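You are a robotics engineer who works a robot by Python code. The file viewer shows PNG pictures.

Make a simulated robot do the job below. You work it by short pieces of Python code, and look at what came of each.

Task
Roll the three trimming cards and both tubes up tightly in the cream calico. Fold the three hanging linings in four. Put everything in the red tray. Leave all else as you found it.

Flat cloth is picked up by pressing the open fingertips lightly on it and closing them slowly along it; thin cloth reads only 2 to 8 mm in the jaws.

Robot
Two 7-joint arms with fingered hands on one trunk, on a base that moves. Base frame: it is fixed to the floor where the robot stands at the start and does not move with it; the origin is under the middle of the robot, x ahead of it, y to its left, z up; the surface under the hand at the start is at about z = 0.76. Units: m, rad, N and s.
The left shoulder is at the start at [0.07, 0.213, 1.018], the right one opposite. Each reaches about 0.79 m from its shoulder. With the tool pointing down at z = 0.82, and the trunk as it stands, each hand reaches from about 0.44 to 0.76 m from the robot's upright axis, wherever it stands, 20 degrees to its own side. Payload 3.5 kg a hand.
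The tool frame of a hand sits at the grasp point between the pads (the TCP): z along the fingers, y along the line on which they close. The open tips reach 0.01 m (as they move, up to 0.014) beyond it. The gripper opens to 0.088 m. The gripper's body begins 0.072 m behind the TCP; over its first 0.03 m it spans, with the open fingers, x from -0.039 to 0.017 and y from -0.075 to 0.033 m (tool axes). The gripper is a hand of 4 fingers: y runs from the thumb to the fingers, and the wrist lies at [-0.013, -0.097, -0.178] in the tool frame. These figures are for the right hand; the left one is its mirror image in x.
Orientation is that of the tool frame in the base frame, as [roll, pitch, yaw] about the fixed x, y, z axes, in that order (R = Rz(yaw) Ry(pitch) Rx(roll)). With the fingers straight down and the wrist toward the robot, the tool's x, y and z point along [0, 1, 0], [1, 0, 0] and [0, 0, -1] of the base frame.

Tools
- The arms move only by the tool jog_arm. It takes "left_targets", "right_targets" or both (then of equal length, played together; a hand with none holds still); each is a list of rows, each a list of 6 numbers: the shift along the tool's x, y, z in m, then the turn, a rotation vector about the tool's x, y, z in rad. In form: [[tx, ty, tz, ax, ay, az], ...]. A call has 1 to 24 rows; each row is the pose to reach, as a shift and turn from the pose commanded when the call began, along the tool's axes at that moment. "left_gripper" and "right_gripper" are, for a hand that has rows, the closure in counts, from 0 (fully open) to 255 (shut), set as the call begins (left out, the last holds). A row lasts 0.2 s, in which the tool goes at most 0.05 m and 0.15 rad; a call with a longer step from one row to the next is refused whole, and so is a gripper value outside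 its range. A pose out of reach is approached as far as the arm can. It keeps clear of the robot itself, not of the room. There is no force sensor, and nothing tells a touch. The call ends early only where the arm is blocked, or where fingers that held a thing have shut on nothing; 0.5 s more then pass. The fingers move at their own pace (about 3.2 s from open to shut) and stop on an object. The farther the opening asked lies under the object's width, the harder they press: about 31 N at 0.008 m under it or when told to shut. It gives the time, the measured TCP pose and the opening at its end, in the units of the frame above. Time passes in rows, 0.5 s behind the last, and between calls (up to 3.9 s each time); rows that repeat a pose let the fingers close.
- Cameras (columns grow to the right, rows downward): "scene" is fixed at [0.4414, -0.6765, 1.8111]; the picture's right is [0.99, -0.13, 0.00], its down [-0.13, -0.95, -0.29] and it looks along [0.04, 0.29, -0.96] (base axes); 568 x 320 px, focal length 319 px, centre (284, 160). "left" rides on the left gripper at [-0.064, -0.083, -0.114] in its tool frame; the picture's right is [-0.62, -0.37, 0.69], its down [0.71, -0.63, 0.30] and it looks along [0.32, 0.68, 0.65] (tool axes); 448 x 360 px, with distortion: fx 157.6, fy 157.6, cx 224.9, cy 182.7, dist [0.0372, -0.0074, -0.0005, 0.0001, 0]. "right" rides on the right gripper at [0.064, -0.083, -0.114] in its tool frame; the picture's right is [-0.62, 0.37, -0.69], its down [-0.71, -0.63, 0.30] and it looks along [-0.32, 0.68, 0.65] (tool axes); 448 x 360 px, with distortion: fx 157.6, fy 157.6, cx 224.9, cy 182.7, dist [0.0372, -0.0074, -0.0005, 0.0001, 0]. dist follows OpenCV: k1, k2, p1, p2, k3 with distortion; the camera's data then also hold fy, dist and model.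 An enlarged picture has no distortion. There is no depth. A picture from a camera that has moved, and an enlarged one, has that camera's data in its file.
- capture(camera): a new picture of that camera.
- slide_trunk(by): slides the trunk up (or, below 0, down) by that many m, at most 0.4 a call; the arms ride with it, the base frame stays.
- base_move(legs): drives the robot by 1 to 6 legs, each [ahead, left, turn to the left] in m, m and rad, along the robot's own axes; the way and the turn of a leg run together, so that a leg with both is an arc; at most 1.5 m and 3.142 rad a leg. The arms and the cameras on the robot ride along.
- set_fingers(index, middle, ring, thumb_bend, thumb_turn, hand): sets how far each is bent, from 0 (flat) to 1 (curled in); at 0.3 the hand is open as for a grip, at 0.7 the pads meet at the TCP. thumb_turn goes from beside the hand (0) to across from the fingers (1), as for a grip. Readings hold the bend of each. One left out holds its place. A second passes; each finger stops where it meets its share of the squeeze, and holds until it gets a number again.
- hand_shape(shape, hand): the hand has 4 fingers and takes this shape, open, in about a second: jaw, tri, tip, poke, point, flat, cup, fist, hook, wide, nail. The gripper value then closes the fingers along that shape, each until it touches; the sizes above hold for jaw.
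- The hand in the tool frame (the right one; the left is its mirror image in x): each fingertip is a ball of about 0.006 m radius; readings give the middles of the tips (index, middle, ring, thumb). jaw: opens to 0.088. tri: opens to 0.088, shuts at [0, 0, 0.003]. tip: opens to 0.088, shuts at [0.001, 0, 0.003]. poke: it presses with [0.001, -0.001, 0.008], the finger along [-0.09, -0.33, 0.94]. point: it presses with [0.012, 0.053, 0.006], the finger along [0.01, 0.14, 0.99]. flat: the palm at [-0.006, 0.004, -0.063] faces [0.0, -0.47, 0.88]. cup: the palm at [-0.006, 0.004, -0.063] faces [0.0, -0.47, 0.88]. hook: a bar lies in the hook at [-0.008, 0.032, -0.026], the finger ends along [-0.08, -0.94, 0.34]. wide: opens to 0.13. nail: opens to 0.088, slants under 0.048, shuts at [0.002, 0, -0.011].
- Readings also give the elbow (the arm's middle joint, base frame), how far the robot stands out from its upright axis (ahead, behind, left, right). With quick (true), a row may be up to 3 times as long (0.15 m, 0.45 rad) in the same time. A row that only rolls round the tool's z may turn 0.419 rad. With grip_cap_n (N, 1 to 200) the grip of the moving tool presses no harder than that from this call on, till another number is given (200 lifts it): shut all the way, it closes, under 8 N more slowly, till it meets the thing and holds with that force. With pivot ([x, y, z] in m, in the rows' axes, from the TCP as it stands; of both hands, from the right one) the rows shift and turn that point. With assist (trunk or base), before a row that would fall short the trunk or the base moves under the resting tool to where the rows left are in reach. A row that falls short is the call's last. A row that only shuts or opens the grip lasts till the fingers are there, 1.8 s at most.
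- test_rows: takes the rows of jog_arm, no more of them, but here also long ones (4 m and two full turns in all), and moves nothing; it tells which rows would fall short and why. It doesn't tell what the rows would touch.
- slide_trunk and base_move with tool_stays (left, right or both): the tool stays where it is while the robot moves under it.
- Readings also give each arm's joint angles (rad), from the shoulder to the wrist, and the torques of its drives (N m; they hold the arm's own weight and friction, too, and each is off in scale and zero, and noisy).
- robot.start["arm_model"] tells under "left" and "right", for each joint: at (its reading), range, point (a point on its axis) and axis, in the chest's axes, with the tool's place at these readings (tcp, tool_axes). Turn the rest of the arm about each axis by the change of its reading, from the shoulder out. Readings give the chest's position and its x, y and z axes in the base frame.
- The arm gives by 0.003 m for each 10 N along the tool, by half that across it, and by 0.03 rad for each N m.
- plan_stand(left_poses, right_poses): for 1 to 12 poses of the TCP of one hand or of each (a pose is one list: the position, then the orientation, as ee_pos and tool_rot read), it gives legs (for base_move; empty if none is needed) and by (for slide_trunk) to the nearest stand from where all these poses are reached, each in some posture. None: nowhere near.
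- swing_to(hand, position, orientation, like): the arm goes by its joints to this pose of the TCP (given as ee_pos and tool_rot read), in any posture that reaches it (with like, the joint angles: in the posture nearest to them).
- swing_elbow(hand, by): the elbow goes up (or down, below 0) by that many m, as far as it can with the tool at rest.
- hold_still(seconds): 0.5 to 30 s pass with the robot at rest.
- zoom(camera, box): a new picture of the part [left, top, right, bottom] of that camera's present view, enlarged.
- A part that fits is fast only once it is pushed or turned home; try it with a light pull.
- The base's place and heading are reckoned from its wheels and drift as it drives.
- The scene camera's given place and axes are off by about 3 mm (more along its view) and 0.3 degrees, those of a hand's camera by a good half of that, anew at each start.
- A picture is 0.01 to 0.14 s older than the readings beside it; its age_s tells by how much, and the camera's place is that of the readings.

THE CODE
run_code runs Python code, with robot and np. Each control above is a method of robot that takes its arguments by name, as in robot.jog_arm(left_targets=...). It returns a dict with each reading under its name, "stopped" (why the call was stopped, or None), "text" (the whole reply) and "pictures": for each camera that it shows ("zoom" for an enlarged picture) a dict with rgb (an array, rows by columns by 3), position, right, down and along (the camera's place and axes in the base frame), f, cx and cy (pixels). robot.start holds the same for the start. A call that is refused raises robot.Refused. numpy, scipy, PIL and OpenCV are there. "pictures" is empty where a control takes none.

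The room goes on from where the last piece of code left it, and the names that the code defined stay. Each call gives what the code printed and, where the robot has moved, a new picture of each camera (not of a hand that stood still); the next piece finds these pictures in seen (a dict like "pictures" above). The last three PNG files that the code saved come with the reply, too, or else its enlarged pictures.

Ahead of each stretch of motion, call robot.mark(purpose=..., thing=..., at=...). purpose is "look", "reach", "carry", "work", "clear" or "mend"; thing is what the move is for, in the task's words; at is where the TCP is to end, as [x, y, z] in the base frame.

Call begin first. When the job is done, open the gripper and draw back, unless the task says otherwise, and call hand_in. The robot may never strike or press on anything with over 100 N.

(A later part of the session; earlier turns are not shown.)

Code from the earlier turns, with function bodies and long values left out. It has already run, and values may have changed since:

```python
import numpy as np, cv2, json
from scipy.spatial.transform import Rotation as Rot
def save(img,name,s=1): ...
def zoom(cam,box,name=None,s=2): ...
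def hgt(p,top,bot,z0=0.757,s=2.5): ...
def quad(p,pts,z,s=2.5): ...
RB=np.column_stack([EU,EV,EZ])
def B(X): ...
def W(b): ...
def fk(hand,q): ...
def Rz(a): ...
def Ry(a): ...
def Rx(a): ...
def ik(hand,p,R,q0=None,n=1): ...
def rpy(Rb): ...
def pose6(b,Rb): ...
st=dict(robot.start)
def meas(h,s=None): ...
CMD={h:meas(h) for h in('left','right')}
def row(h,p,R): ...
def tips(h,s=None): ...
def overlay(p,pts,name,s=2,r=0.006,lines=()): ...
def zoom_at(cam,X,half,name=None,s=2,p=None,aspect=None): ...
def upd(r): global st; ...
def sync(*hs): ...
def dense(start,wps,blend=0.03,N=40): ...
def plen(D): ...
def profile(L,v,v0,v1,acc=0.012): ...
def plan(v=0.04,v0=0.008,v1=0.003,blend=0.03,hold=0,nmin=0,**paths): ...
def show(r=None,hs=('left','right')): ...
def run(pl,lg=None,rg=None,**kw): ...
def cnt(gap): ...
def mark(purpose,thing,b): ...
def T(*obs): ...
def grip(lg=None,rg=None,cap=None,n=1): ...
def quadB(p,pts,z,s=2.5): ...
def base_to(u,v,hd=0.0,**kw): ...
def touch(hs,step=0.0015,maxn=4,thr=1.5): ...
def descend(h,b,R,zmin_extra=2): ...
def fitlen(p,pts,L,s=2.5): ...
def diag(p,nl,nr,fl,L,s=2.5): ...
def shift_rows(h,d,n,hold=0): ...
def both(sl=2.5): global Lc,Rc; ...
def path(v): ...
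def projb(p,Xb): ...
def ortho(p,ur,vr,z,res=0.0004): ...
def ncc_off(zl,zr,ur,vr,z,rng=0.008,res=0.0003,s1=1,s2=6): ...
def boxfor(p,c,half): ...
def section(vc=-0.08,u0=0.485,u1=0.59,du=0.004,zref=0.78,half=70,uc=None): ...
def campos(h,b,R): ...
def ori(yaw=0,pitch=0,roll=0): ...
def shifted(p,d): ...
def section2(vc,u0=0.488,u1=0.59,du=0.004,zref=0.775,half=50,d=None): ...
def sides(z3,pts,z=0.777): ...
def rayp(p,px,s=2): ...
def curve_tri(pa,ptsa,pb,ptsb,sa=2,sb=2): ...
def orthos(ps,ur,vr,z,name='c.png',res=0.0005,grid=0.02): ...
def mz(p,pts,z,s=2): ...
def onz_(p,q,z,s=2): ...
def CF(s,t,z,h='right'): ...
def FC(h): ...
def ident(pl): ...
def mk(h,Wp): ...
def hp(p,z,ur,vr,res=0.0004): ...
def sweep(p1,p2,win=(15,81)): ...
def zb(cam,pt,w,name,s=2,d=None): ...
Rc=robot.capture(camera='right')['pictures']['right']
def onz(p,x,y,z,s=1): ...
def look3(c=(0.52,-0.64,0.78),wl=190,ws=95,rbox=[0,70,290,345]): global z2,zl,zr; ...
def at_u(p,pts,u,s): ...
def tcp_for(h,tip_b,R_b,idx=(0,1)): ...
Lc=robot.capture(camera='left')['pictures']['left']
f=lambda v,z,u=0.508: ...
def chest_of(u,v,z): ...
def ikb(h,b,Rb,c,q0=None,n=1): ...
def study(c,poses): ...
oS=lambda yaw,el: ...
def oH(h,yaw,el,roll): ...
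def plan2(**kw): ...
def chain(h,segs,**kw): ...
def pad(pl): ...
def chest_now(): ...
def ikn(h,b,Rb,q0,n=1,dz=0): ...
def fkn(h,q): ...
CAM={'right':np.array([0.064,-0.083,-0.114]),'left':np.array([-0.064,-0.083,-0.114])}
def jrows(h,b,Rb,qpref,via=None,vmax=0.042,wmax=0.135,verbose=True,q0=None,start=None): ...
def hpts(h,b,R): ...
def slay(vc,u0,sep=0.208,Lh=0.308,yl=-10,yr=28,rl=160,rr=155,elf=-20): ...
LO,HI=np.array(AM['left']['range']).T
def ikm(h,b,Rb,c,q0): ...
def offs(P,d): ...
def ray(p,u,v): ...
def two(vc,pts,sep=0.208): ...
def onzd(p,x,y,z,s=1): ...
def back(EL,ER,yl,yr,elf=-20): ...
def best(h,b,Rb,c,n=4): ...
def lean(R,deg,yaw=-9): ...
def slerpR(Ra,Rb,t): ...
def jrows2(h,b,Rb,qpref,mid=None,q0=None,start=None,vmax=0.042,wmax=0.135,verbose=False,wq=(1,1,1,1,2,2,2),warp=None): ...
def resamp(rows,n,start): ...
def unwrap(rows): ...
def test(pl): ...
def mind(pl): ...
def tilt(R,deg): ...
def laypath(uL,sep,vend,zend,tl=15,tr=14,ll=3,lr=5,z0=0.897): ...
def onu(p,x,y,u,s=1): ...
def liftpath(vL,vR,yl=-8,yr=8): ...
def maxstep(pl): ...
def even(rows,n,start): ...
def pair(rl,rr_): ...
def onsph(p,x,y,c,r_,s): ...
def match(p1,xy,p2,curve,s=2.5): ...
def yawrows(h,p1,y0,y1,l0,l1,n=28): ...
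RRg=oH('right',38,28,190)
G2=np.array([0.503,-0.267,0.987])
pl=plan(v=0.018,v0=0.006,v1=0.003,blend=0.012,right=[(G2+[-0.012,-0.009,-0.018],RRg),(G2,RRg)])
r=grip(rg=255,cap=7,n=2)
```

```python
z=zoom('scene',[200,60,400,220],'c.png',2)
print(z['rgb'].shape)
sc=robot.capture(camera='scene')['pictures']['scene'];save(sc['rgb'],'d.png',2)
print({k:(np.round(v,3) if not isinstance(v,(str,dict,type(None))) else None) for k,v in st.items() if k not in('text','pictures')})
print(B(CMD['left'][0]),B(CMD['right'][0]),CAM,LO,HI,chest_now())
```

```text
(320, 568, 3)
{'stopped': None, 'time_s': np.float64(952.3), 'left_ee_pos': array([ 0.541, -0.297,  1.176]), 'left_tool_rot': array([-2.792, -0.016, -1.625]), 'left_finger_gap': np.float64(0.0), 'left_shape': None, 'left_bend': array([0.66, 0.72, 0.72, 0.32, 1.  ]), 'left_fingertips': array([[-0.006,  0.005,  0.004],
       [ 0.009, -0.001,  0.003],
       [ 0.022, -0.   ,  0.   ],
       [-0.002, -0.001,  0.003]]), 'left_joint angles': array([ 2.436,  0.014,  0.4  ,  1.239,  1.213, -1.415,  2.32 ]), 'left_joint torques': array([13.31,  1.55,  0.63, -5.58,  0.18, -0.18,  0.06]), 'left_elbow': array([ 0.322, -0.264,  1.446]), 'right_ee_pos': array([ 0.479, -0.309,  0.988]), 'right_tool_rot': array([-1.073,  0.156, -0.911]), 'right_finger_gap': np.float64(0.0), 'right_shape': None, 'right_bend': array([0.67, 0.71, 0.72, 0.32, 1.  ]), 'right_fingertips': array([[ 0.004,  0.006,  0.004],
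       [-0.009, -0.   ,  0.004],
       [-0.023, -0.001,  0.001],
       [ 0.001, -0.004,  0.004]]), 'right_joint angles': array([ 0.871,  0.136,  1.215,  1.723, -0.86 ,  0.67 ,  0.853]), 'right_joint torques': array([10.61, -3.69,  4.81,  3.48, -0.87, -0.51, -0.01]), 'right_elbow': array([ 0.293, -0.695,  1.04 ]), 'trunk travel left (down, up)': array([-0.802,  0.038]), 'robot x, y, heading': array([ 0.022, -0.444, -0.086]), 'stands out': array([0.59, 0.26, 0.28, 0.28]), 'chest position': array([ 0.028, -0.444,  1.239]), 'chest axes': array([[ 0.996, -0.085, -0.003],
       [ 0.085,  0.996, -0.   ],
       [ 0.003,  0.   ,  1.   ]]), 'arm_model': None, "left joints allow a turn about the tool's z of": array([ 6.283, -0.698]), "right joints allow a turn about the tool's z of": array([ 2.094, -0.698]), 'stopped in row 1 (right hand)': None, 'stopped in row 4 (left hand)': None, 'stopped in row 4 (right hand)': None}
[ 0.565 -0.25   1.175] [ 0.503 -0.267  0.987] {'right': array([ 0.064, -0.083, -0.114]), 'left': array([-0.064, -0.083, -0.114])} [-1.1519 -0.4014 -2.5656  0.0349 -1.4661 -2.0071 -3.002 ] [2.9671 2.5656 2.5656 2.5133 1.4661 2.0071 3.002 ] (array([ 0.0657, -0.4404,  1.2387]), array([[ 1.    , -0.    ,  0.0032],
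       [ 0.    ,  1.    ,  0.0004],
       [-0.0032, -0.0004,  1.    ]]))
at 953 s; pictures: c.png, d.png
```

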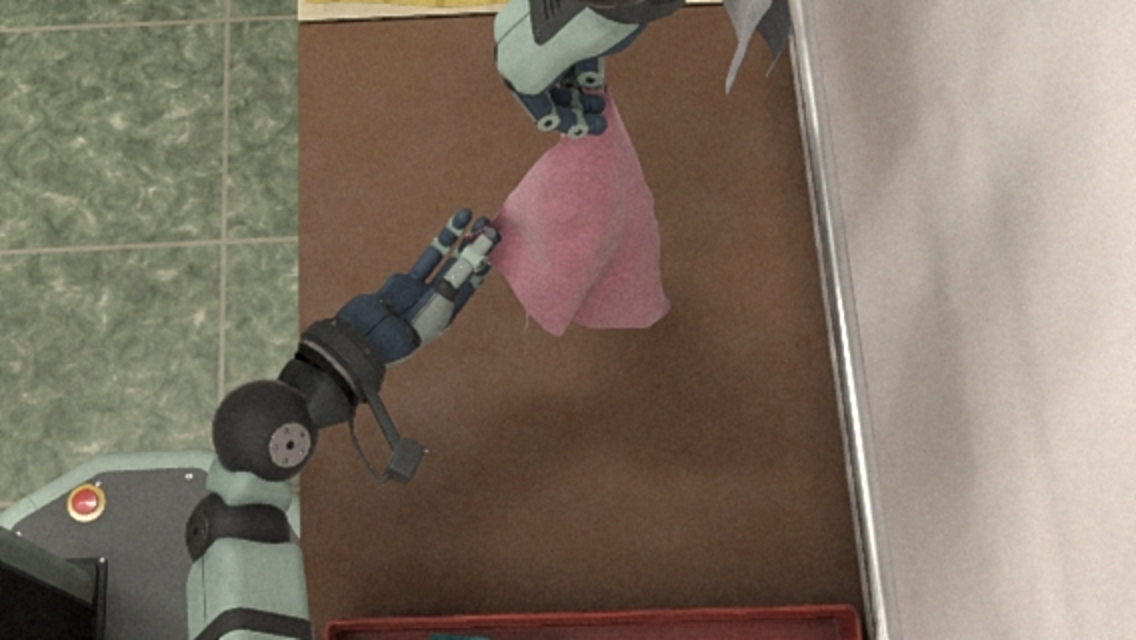

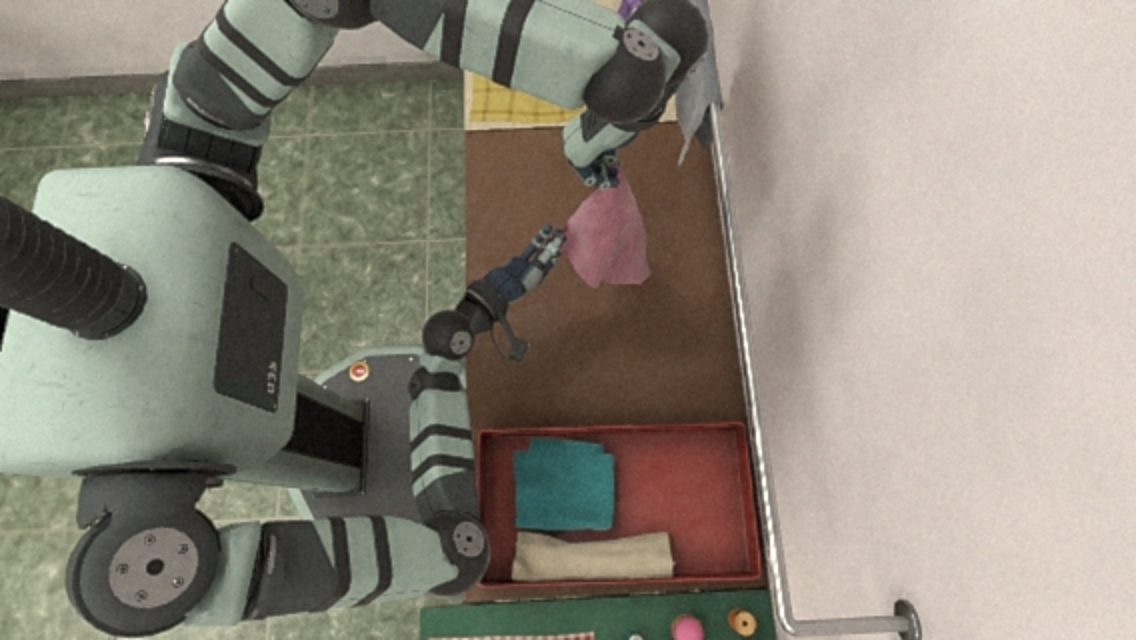

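```python
pL0=B(CMD['left'][0]);pR0=B(CMD['right'][0]);RR0=RB.T@CMD['right'][1]
print(Rot.from_matrix((RB.T@CMD['left'][1]).T@lean(ori(182),20,0)).magnitude())
pL1=np.array([0.52,-0.21,1.14]);RR1=oH('right',40,22,180)
d0=pR0-pL0;r0=np.linalg.norm(d0);d1=np.array([0,-1,-0.03]);d1/=np.linalg.norm(d1)
n=30;rl=[];rr=[]
for t in np.linspace(0,1,n+1)[1:]:
    pl_=pL0+(pL1-pL0)*t
    s=np.clip((t-0.15)/0.85,0,1);s=s*s*(3-2*s)*0.5+s*0.5
    d=d0/r0*(1-s)+d1*s+np.array([-0.15,0,0])*np.sin(np.pi*s);d/=np.linalg.norm(d)
    r=r0-0.012*np.sin(np.pi*min(1,t*1.0))
    rl.append((W(pl_),RB@lean(ori(182+(-15-182)*t),20,0)))
    rr.append((W(pl_+d*r),RB@slerpR(RR0,RR1,s)))
w=np.minimum(1,np.minimum(np.arange(1,n+1)/2.5,np.arange(n,0,-1)/3.0));fr=np.cumsum(w)/w.sum()
def resamp(rows,start,fr):
    R_=[start]+rows;out=[]
    for t in fr*len(rows):
        i=min(int(t),len(rows)-1);f=t-i
        out.append((R_[i][0]*(1-f)+R_[i+1][0]*f,slerpR(R_[i][1],R_[i+1][1],f)))
    return out
pl={'left':resamp(rl,CMD['left'],fr),'right':resamp(rr,CMD['right'],fr)}
print(maxstep(pl),mind(pl));r=test(pl)
c=chest_now()[0]
qa={'left':np.array([1.9,.3,.6,1.4,.5,-.6,-1.0]),'right':np.array(st['right_joint angles'])}
for (u,z,elR,pL) in [(0.52,1.14,22,20),(0.47,1.085,18,20),(0.52,1.025,10,25),(0.657,0.885,-5,35),(0.58,0.83,-15,30),(0.5,0.79,-22,25),(0.44,0.83,-22,25)]:
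    for h,v,R in (('left',-0.21,lean(ori(-15),pL,0)),('right',-0.415,oH('right',40,elR,180))):
        e,q,m,j=ikm(h,(u,v,z),R,c,qa[h]);qa[h]=q
        print(u,z,h,'e %.3f'%e,q.round(2),'m %.2f j%d'%(m,j),'elbow',fkn(h,q)[2][3].round(2),'wrist',fkn(h,q)[2][5].round(2),'cam',(np.array([u,v,z])+R@CAM[h]).round(3))
```

```text
3.37360118692115e-17
[[0.002 0.122]
 [0.014 0.01 ]] [np.float64(0.198), np.float64(0.197), np.float64(0.196), np.float64(0.195), np.float64(0.193), np.float64(0.192), np.float64(0.191), np.float64(0.19), np.float64(0.189), np.float64(0.188), np.float64(0.188), np.float64(0.187), np.float64(0.187), np.float64(0.187), np.float64(0.187), np.float64(0.187), np.float64(0.187), np.float64(0.187), np.float64(0.188), np.float64(0.188), np.float64(0.183), np.float64(0.175), np.float64(0.172), np.float64(0.173), np.float64(0.178), np.float64(0.186), np.float64(0.196), np.float64(0.197), np.float64(0.198), np.float64(0.199)]
30 rows: every row is in reach
0.52 1.14 left e 0.000 [ 2.44  1.23  1.05  2.46  1.02  0.42 -0.71] m 0.05 j4 elbow [0.22 0.04 1.32] wrist [ 0.37 -0.17  1.28] cam [ 0.39  -0.25   1.214]
0.52 1.14 right e 0.000 [ 1.73  0.64  1.01  2.41 -0.32  1.    1.52] m 0.10 j4 elbow [ 0.38 -0.81  1.26] wrist [ 0.36 -0.53  1.16] cam [ 0.456 -0.552  1.174]
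0.47 1.085 left e 0.034 [ 1.33  1.39  2.1   2.49  1.13  0.43 -0.91] m 0.02 j4 elbow [0.21 0.06 1.23] wrist [ 0.36 -0.15  1.23] cam [ 0.34  -0.25   1.159]
0.47 1.085 right e 0.000 [ 1.07  0.64  1.23  2.49 -0.87  1.06  0.56] m 0.02 j4 elbow [ 0.35 -0.81  1.11] wrist [ 0.31 -0.53  1.12] cam [ 0.408 -0.55   1.129]
0.52 1.025 left e 0.000 [ 0.93  1.41  1.97  2.45  0.41  0.84 -1.49] m 0.06 j4 elbow [0.2  0.06 1.2 ] wrist [ 0.36 -0.17  1.15] cam [ 0.384 -0.25   1.087]
0.52 1.025 right e 0.000 [ 1.4   0.64  1.12  2.27 -0.17  0.95  1.44] m 0.25 j4 elbow [ 0.38 -0.81  1.18] wrist [ 0.36 -0.53  1.09] cam [ 0.464 -0.545  1.087]
0.657 0.885 left e 0.000 [ 0.74  0.93  1.74  1.66 -0.38  0.49 -2.14] m 0.82 j3 elbow [ 0.27 -0.01  1.09] wrist [ 0.48 -0.17  0.98] cam [ 0.512 -0.25   0.923]
0.657 0.885 right e 0.000 [1.3  0.37 1.19 1.46 0.22 0.42 1.68] m 0.78 j2 elbow [ 0.4  -0.73  1.15] wrist [ 0.52 -0.51  1.  ] cam [ 0.617 -0.532  0.978]
0.58 0.83 left e 0.000 [ 0.59  0.99  1.66  1.77 -0.55  0.51 -2.21] m 0.75 j4 elbow [0.24 0.   1.08] wrist [ 0.41 -0.17  0.94] cam [ 0.439 -0.25   0.88 ]
0.58 0.83 right e 0.000 [1.24 0.36 1.16 1.6  0.36 0.57 1.78] m 0.76 j2 elbow [ 0.4  -0.73  1.14] wrist [ 0.46 -0.5   0.97] cam [ 0.553 -0.521  0.94 ]
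0.5 0.79 left e 0.000 [ 0.44  1.03  1.58  1.86 -0.71  0.51 -2.3 ] m 0.65 j4 elbow [0.21 0.01 1.08] wrist [ 0.34 -0.17  0.91] cam [ 0.364 -0.25   0.852]
0.5 0.79 right e 0.000 [1.16 0.34 1.13 1.72 0.46 0.72 1.88] m 0.74 j2 elbow [ 0.39 -0.72  1.11] wrist [ 0.39 -0.49  0.95] cam [ 0.484 -0.512  0.91 ]
0.44 0.83 left e 0.000 [ 0.32  1.16  1.55  2.14 -0.92  0.53 -2.51] m 0.38 j4 elbow [0.18 0.03 1.1 ] wrist [ 0.28 -0.17  0.95] cam [ 0.304 -0.25   0.892]
0.44 0.83 right e 0.000 [1.01 0.43 1.36 2.   0.73 0.97 1.95] m 0.52 j4 elbow [ 0.37 -0.75  1.09] wrist [ 0.33 -0.49  0.99] cam [ 0.424 -0.512  0.95 ]
at 953 s; pictures: scene
```

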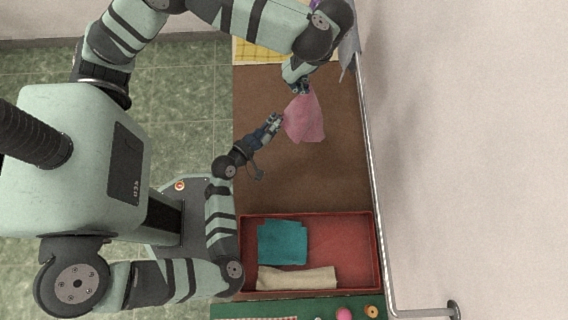

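```python
pL1=np.array([0.55,-0.215,1.13]);RR1=oH('right',40,18,180)
rl=[];rr=[]
for t in np.linspace(0,1,n+1)[1:]:
    pl_=pL0+(pL1-pL0)*t
    s=np.clip((t-0.15)/0.85,0,1);s=s*s*(3-2*s)*0.5+s*0.5
    d=d0/r0*(1-s)+d1*s+np.array([-0.15,0,0])*np.sin(np.pi*s);d/=np.linalg.norm(d)
    r=r0-0.012*np.sin(np.pi*min(1,t*1.0))-0.004*t
    rl.append((W(pl_),RB@lean(ori(182+(-15-182)*t),20-5*t,0)))
    rr.append((W(pl_+d*r),RB@slerpR(RR0,RR1,s)))
pl={'left':resamp(rl,CMD['left'],fr),'right':resamp(rr,CMD['right'],fr)}
print(maxstep(pl),min(mind(pl)));r=test(pl)
if 'every row' in r['text']:
    mark('mend','pink lining',B(pl['right'][-1][0]))
    run(pl);both()
    zoom('scene',[200,60,400,220],'c.png',2)
```

```text
[[0.002 0.122]
 [0.014 0.012]] 0.172
30 rows: every row is in reach
left B [ 0.5496 -0.2147  1.1306] err mm [-0.4  0.3  0.6] rot [-0.2 -0.5 -0. ] gap 0.0 q [ 2.9   0.56  0.1   2.32  0.18  0.29 -0.62]
right B [ 0.55   -0.4103  1.125 ] err mm [-0.  -0.7  0.8] rot [ 0.3 -0.  -0. ] gap 0.0 q [1.54 0.68 1.34 2.3  0.14 0.92 1.71]
t 960.1 chest [0.027, -0.4443, 1.2385] stopped None
at 961 s; pictures: scene, right, left, a.png, b.png, c.png
```

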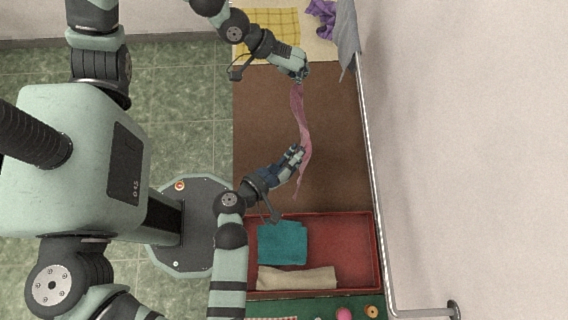

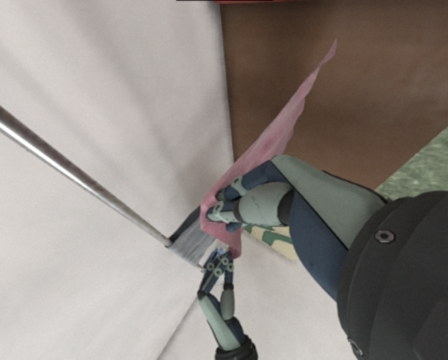

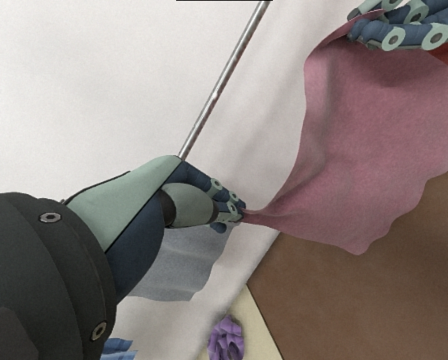

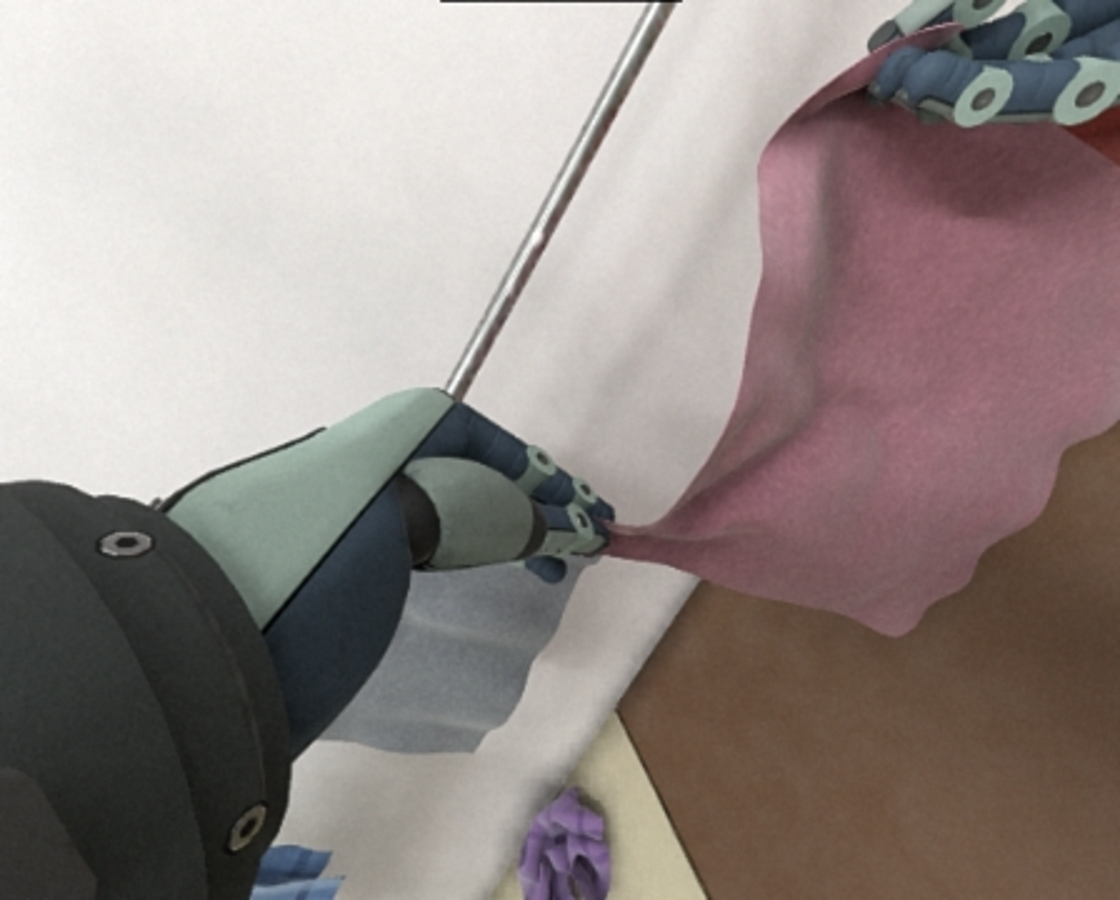

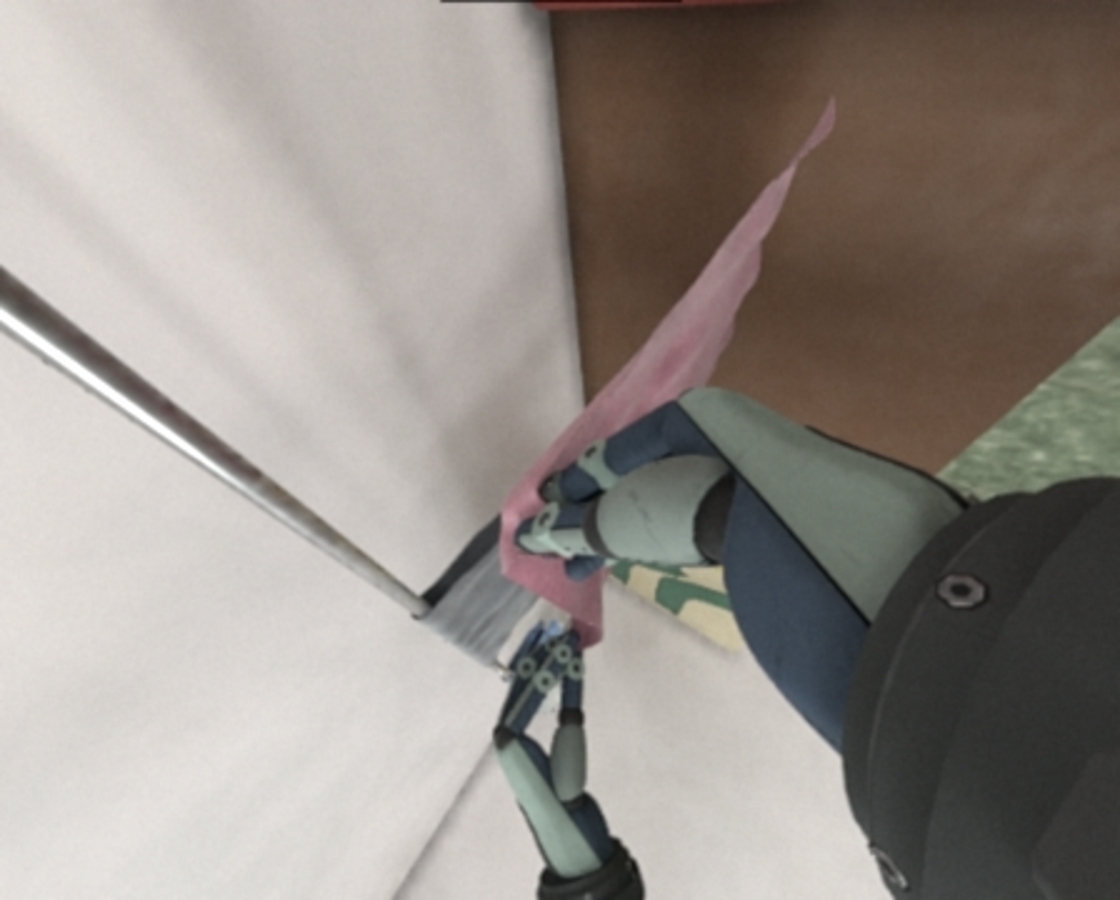

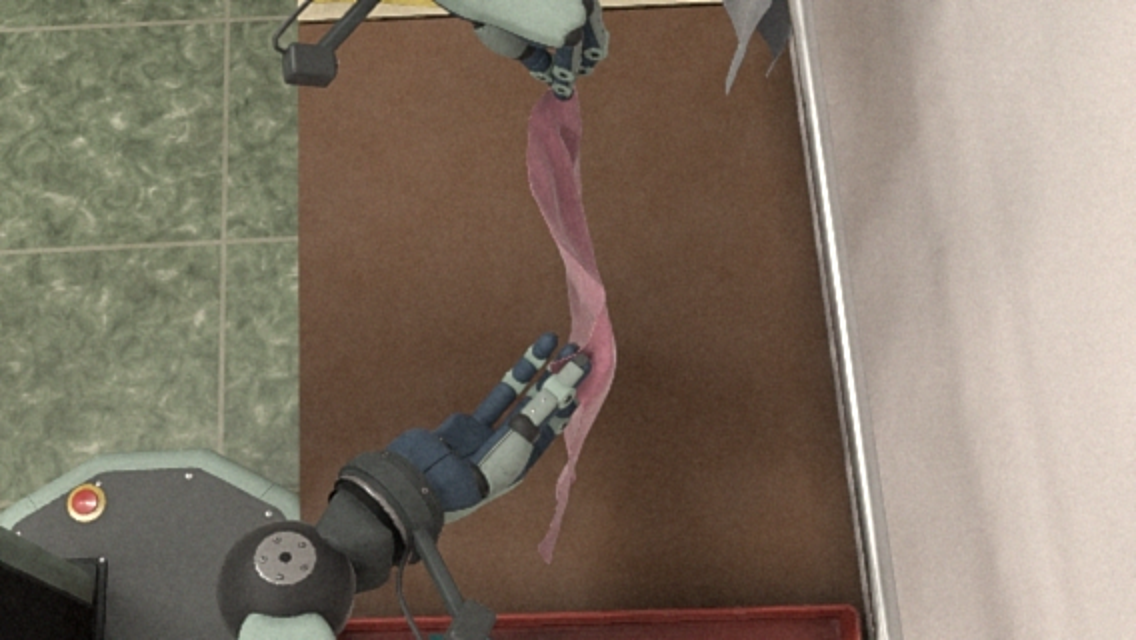

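```python
zc=zoom('scene',[200,60,400,220],'c.png',2)
print('R low',T((zc,547,562,2),(Rc,833,98,2.5)))
print('L low',match(Lc,(897,635),zc,[(540,100),(528,140),(530,190),(555,250)],s=2.5) if False else '')
for z in (0.80,0.82,0.84,0.86): print(z,onzd(Lc,897,635,z,2.5), np.array(projb(zc,onzd(Lc,897,635,z,2.5)))*2)
za=zoom('left',[215,175,305,247],'a.png',2.5)
zb_=zoom('right',[180,170,280,290],'b.png',2.5)
zc=zoom('scene',[270,60,330,110],'c.png',2)
```

```text
R low (array([ 0.5375, -0.4715,  0.8572]), array([0.0003, 0.0003]))
L low 
0.8 [ 0.5839 -0.2242  0.8   ] [582.369  282.9756]
0.82 [ 0.5763 -0.2256  0.82  ] [574.8172 275.8   ]
0.84 [ 0.5687 -0.2271  0.84  ] [566.9903 268.4684]
0.86 [ 0.561  -0.2285  0.86  ] [558.7333 260.7478]
at 961 s; pictures: a.png, b.png, c.png
```

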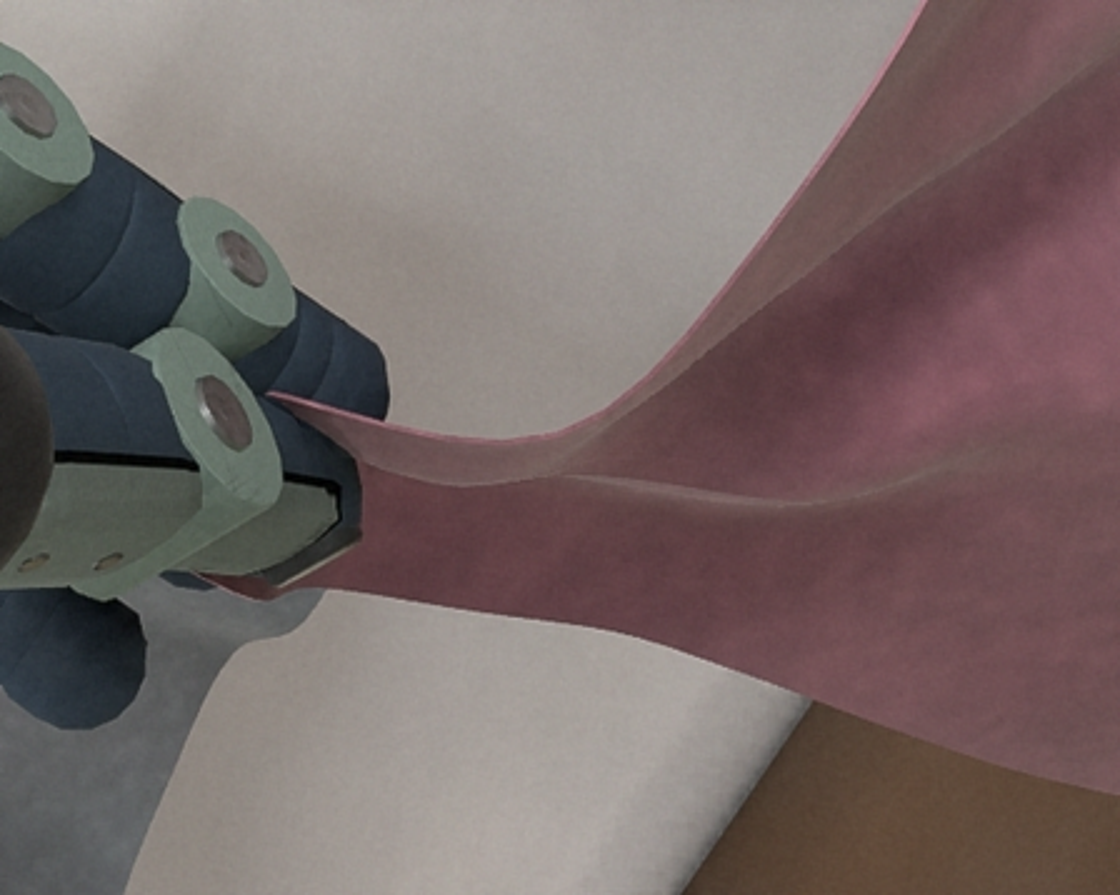

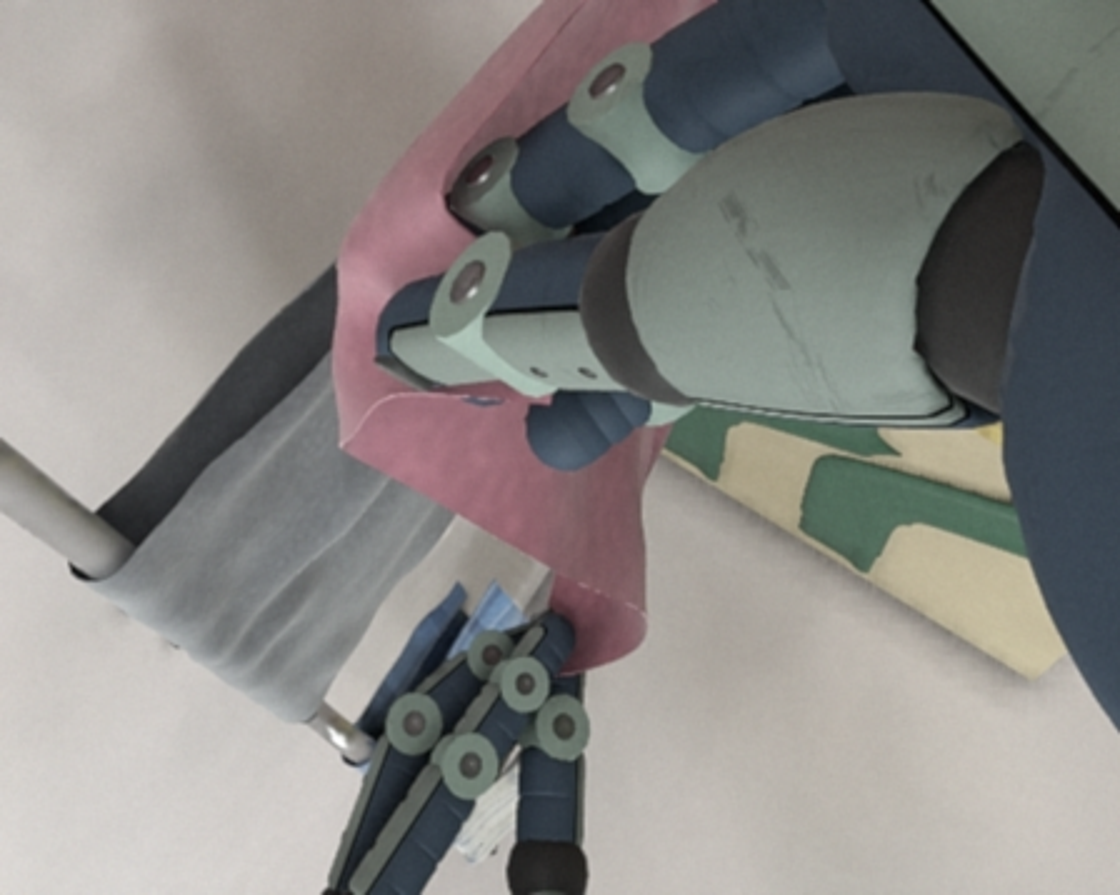

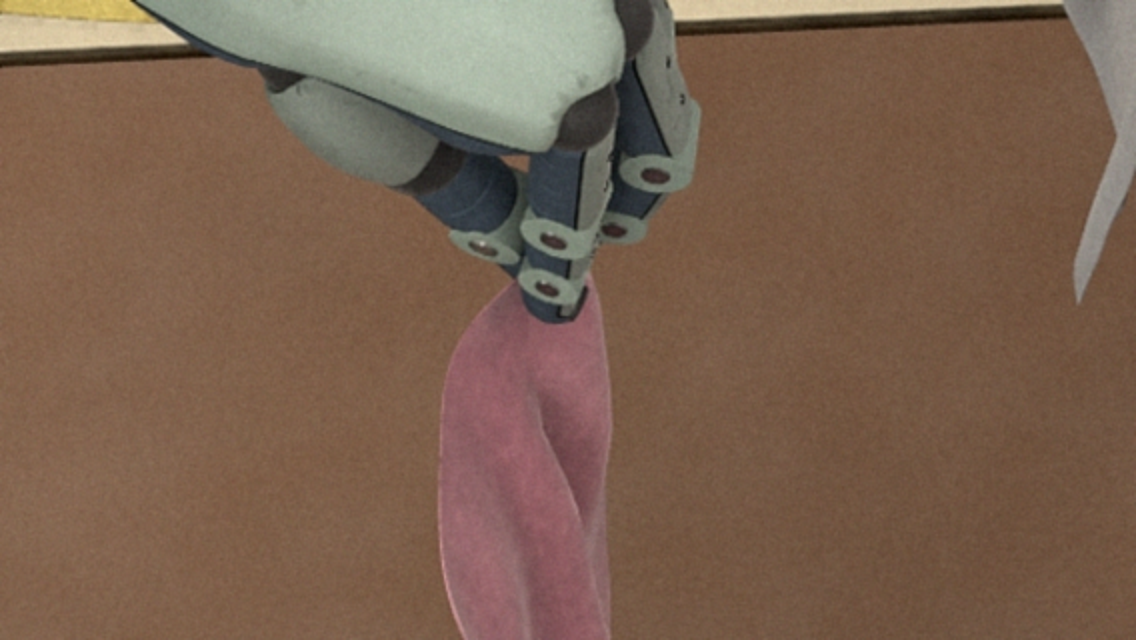

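```python
pl=plan(v=0.025,left=[((0.535,-0.19,1.088),lean(ori(-15),15,0))],right=[((0.535,-0.402,1.083),oH('right',48,10,180))])
r=test(pl)
if 'every row' in r['text']:
    mark('work','pink lining',(0.535,-0.402,1.083))
    run(pl);both()
    zc=zoom('scene',[200,60,400,220],'c.png',2)
```

```text
5 rows: every row is in reach
left B [ 0.5355 -0.1893  1.0883] err mm [0.5 0.7 0.3] rot [-0.2 -0.4  0.1] gap 0.0 q [ 2.85  0.7  -0.    2.37  0.12  0.4  -0.8 ]
right B [ 0.5351 -0.4019  1.0839] err mm [0.1 0.1 0.9] rot [ 0.1 -0.2  0.1] gap 0.0 q [1.57 0.68 1.3  2.27 0.26 0.73 1.76]
t 962.7 chest [0.0271, -0.4442, 1.239] stopped None
at 963 s; pictures: scene, right, left, a.png, b.png, c.png
```

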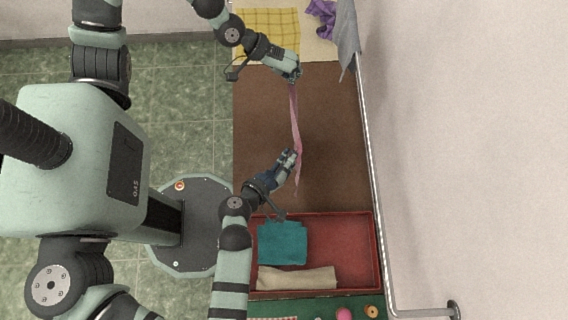

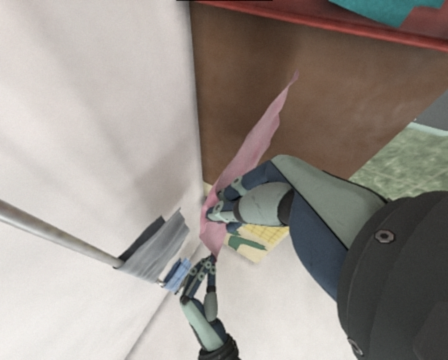

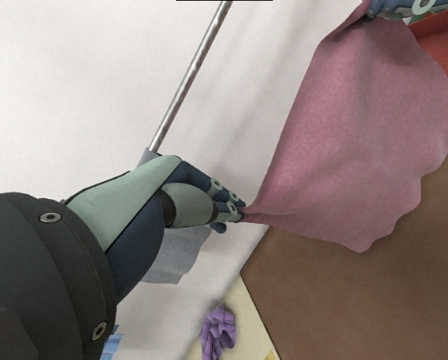

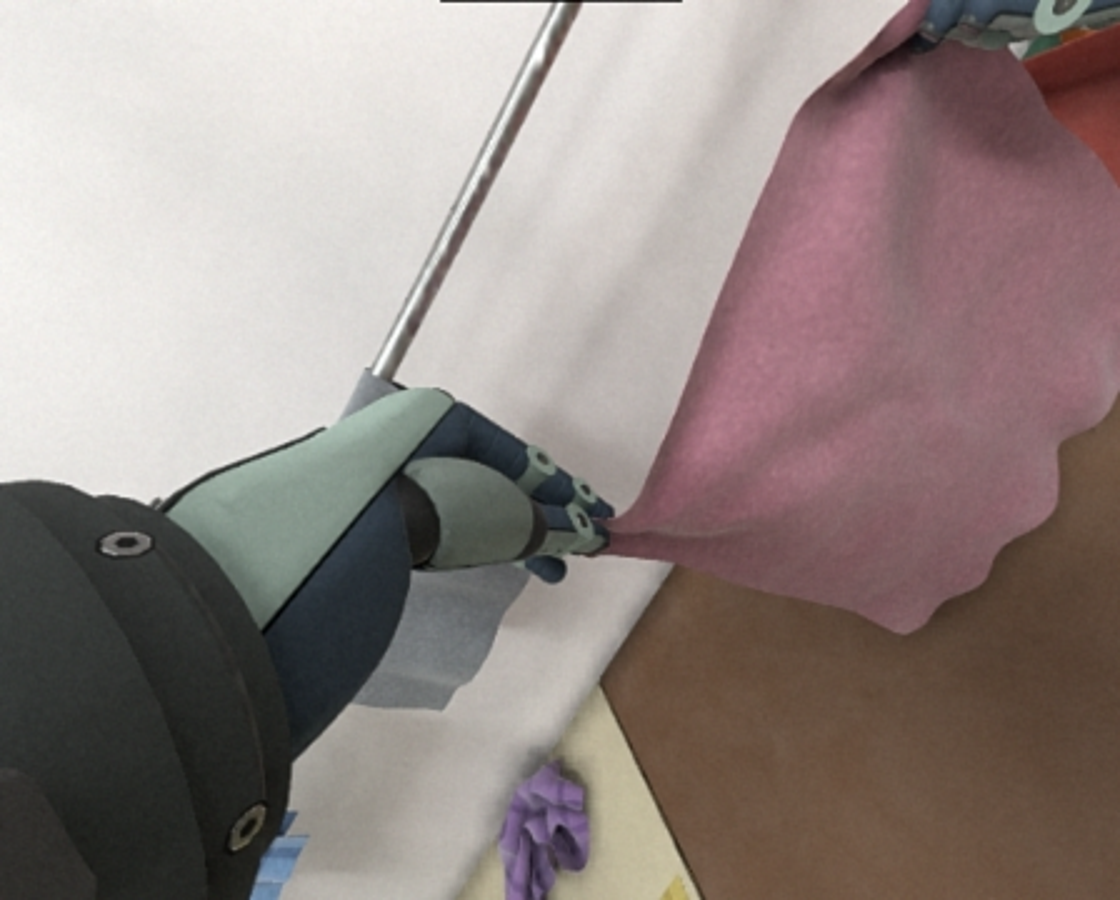

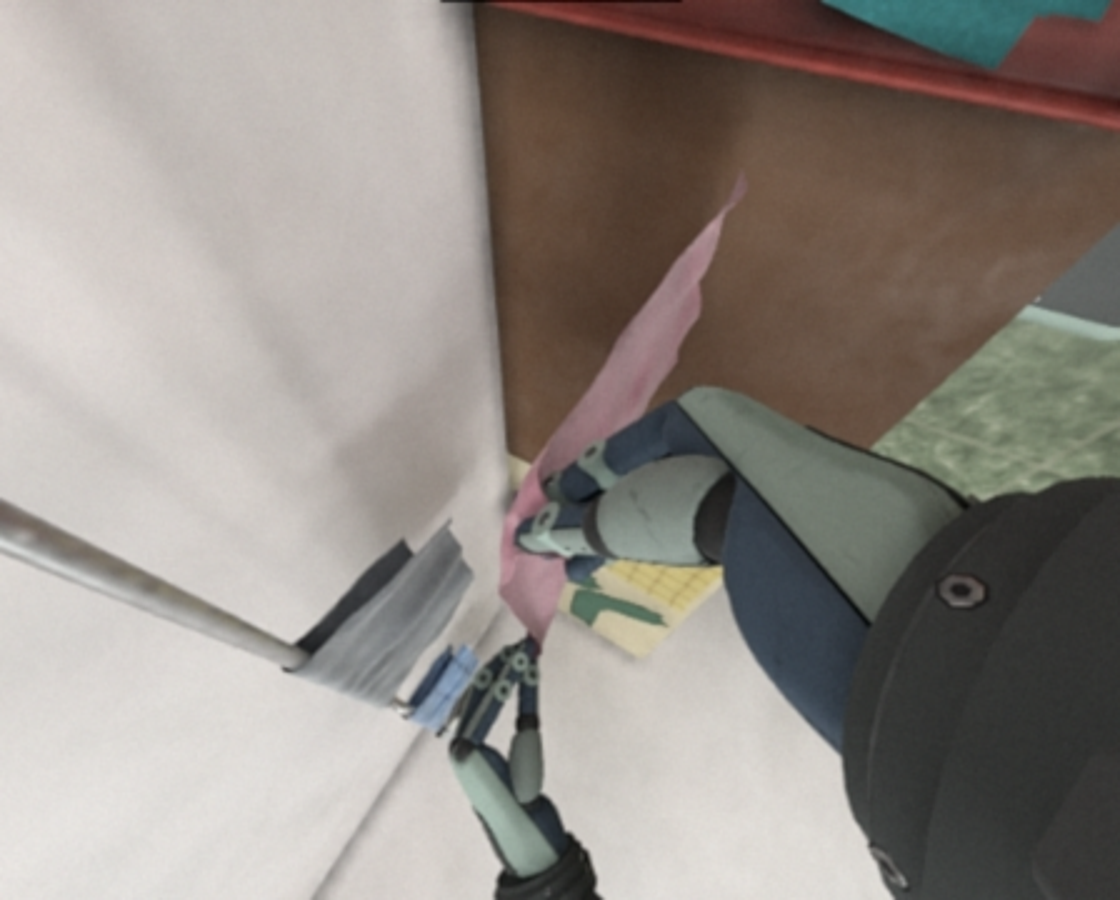

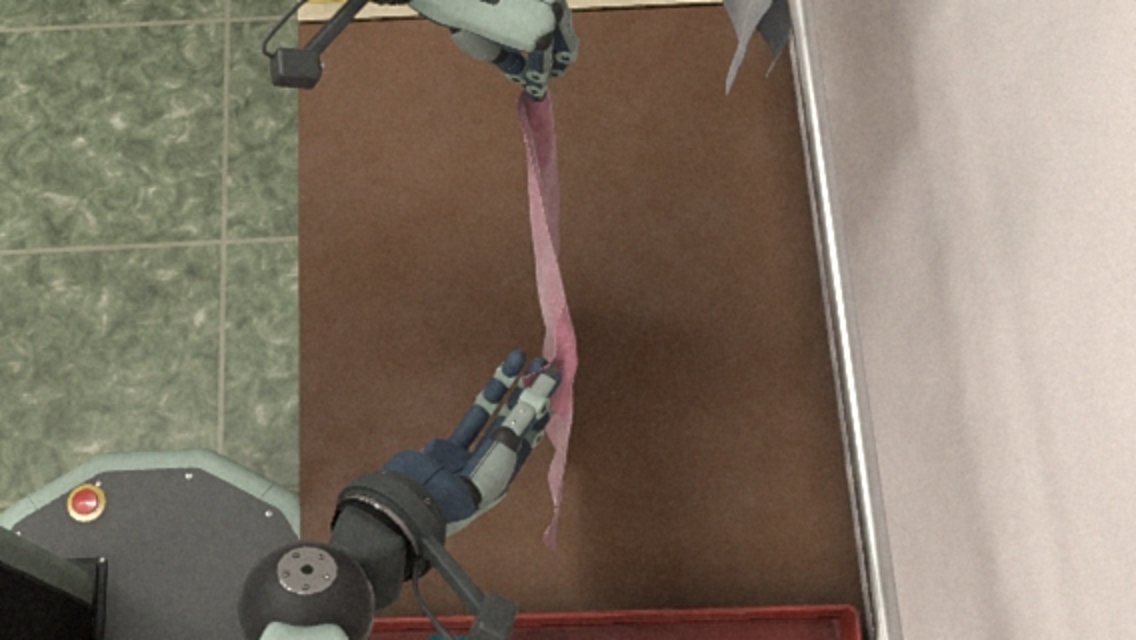

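```python
print('R low',T((zc,552,549,2),(Rc,742,175,2.5)))
for z in (0.77,0.78,0.79,0.80): print(z,onzd(Lc,905,632,z,2.5), np.array(projb(zc,onzd(Lc,905,632,z,2.5)))*2)
def LR(u,z,pl_,elR,yR=50,yL=-15,dzr=-0.008,vl=-0.19,vr=-0.402,bl=0.03):
    return ((u,vl,z),lean(ori(yL),pl_,0),bl),((u,vr,z+dzr),oH('right',yR,elR,180),bl)
wp=[LR(0.548,1.058,15,5,dzr=-0.012),LR(0.585,1.025,15,0,dzr=-0.012),LR(0.725,0.885,22,-18,dzr=-0.005)]
pl=plan(v=0.028,left=[w[0] for w in wp],right=[w[1] for w in wp]);r=test(pl)
for w in wp:
    for h,x in zip(('left','right'),w): print(h,(np.array(x[0])+x[1]@CAM[h]).round(3),(np.array(x[0])+x[1]@np.array([0,0.035,-0.075])).round(3),(np.array(x[0])+x[1]@np.array([0,-0.097,-0.178])).round(3))
```

```text
R low (array([ 0.5419, -0.454 ,  0.8226]), array([0.0025, 0.0025]))
0.77 [ 0.5622 -0.2046  0.77  ] [554.2786 276.4035]
0.78 [ 0.5584 -0.2052  0.78  ] [550.3975 272.7932]
0.79 [ 0.5547 -0.2058  0.79  ] [546.563  269.1139]
0.8 [ 0.5509 -0.2064  0.8   ] [542.5433 265.3737]
13 rows: every row is in reach
left [ 0.425 -0.23   1.143] [ 0.561 -0.199  1.139] [ 0.411 -0.165  1.206]
right [ 0.519 -0.536  1.119] [ 0.502 -0.457  1.005] [ 0.429 -0.544  1.127]
left [ 0.462 -0.23   1.11 ] [ 0.598 -0.199  1.106] [ 0.448 -0.165  1.173]
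right [ 0.561 -0.53   1.096] [ 0.537 -0.459  0.978] [ 0.471 -0.538  1.11 ]
left [ 0.593 -0.23   0.954] [ 0.728 -0.199  0.967] [ 0.571 -0.165  1.015]
right [ 0.721 -0.507  0.994] [ 0.672 -0.465  0.87 ] [ 0.635 -0.509  1.027]
at 963 s; pictures: scene
```

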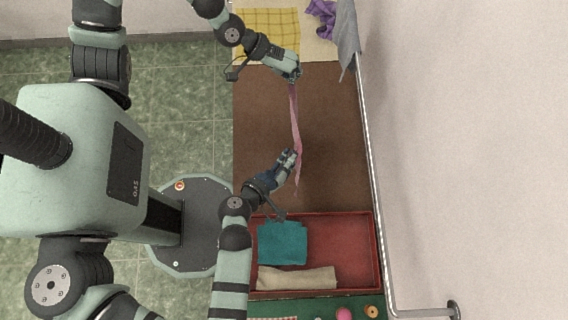

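```python
wp=[LR(0.538,1.062,15,3,dzr=-0.030,bl=0.01),LR(0.552,1.042,16,0,dzr=-0.028),LR(0.585,1.018,18,-3,dzr=-0.025),LR(0.725,0.885,30,-20,dzr=-0.012)]
pl=plan(v=0.026,v0=0.008,left=[w[0] for w in wp],right=[w[1] for w in wp]);r=test(pl)
if 'every row' in r['text']:
    mark('work','pink lining',(0.725,-0.402,0.873))
    run(pl);both()
    zc=zoom('scene',[235,85,375,205],'c.png',2)
```

```text
14 rows: every row is in reach
left B [ 0.7264 -0.1885  0.8863] err mm [1.4 1.5 1.3] rot [ 0.1 -0.2  0.1] gap 0.0 q [ 1.66  0.49  0.31  1.34 -0.46  0.56 -1.02]
right B [ 0.7252 -0.4022  0.8744] err mm [ 0.2 -0.2  1.4] rot [ 0.2 -0.2 -0.1] gap 0.0 q [ 1.4   0.04  1.13  0.8   0.53 -0.17  1.64]
t 966.8 chest [0.0292, -0.4439, 1.2368] stopped None
at 967 s; pictures: scene, right, left, a.png, b.png, c.png
```

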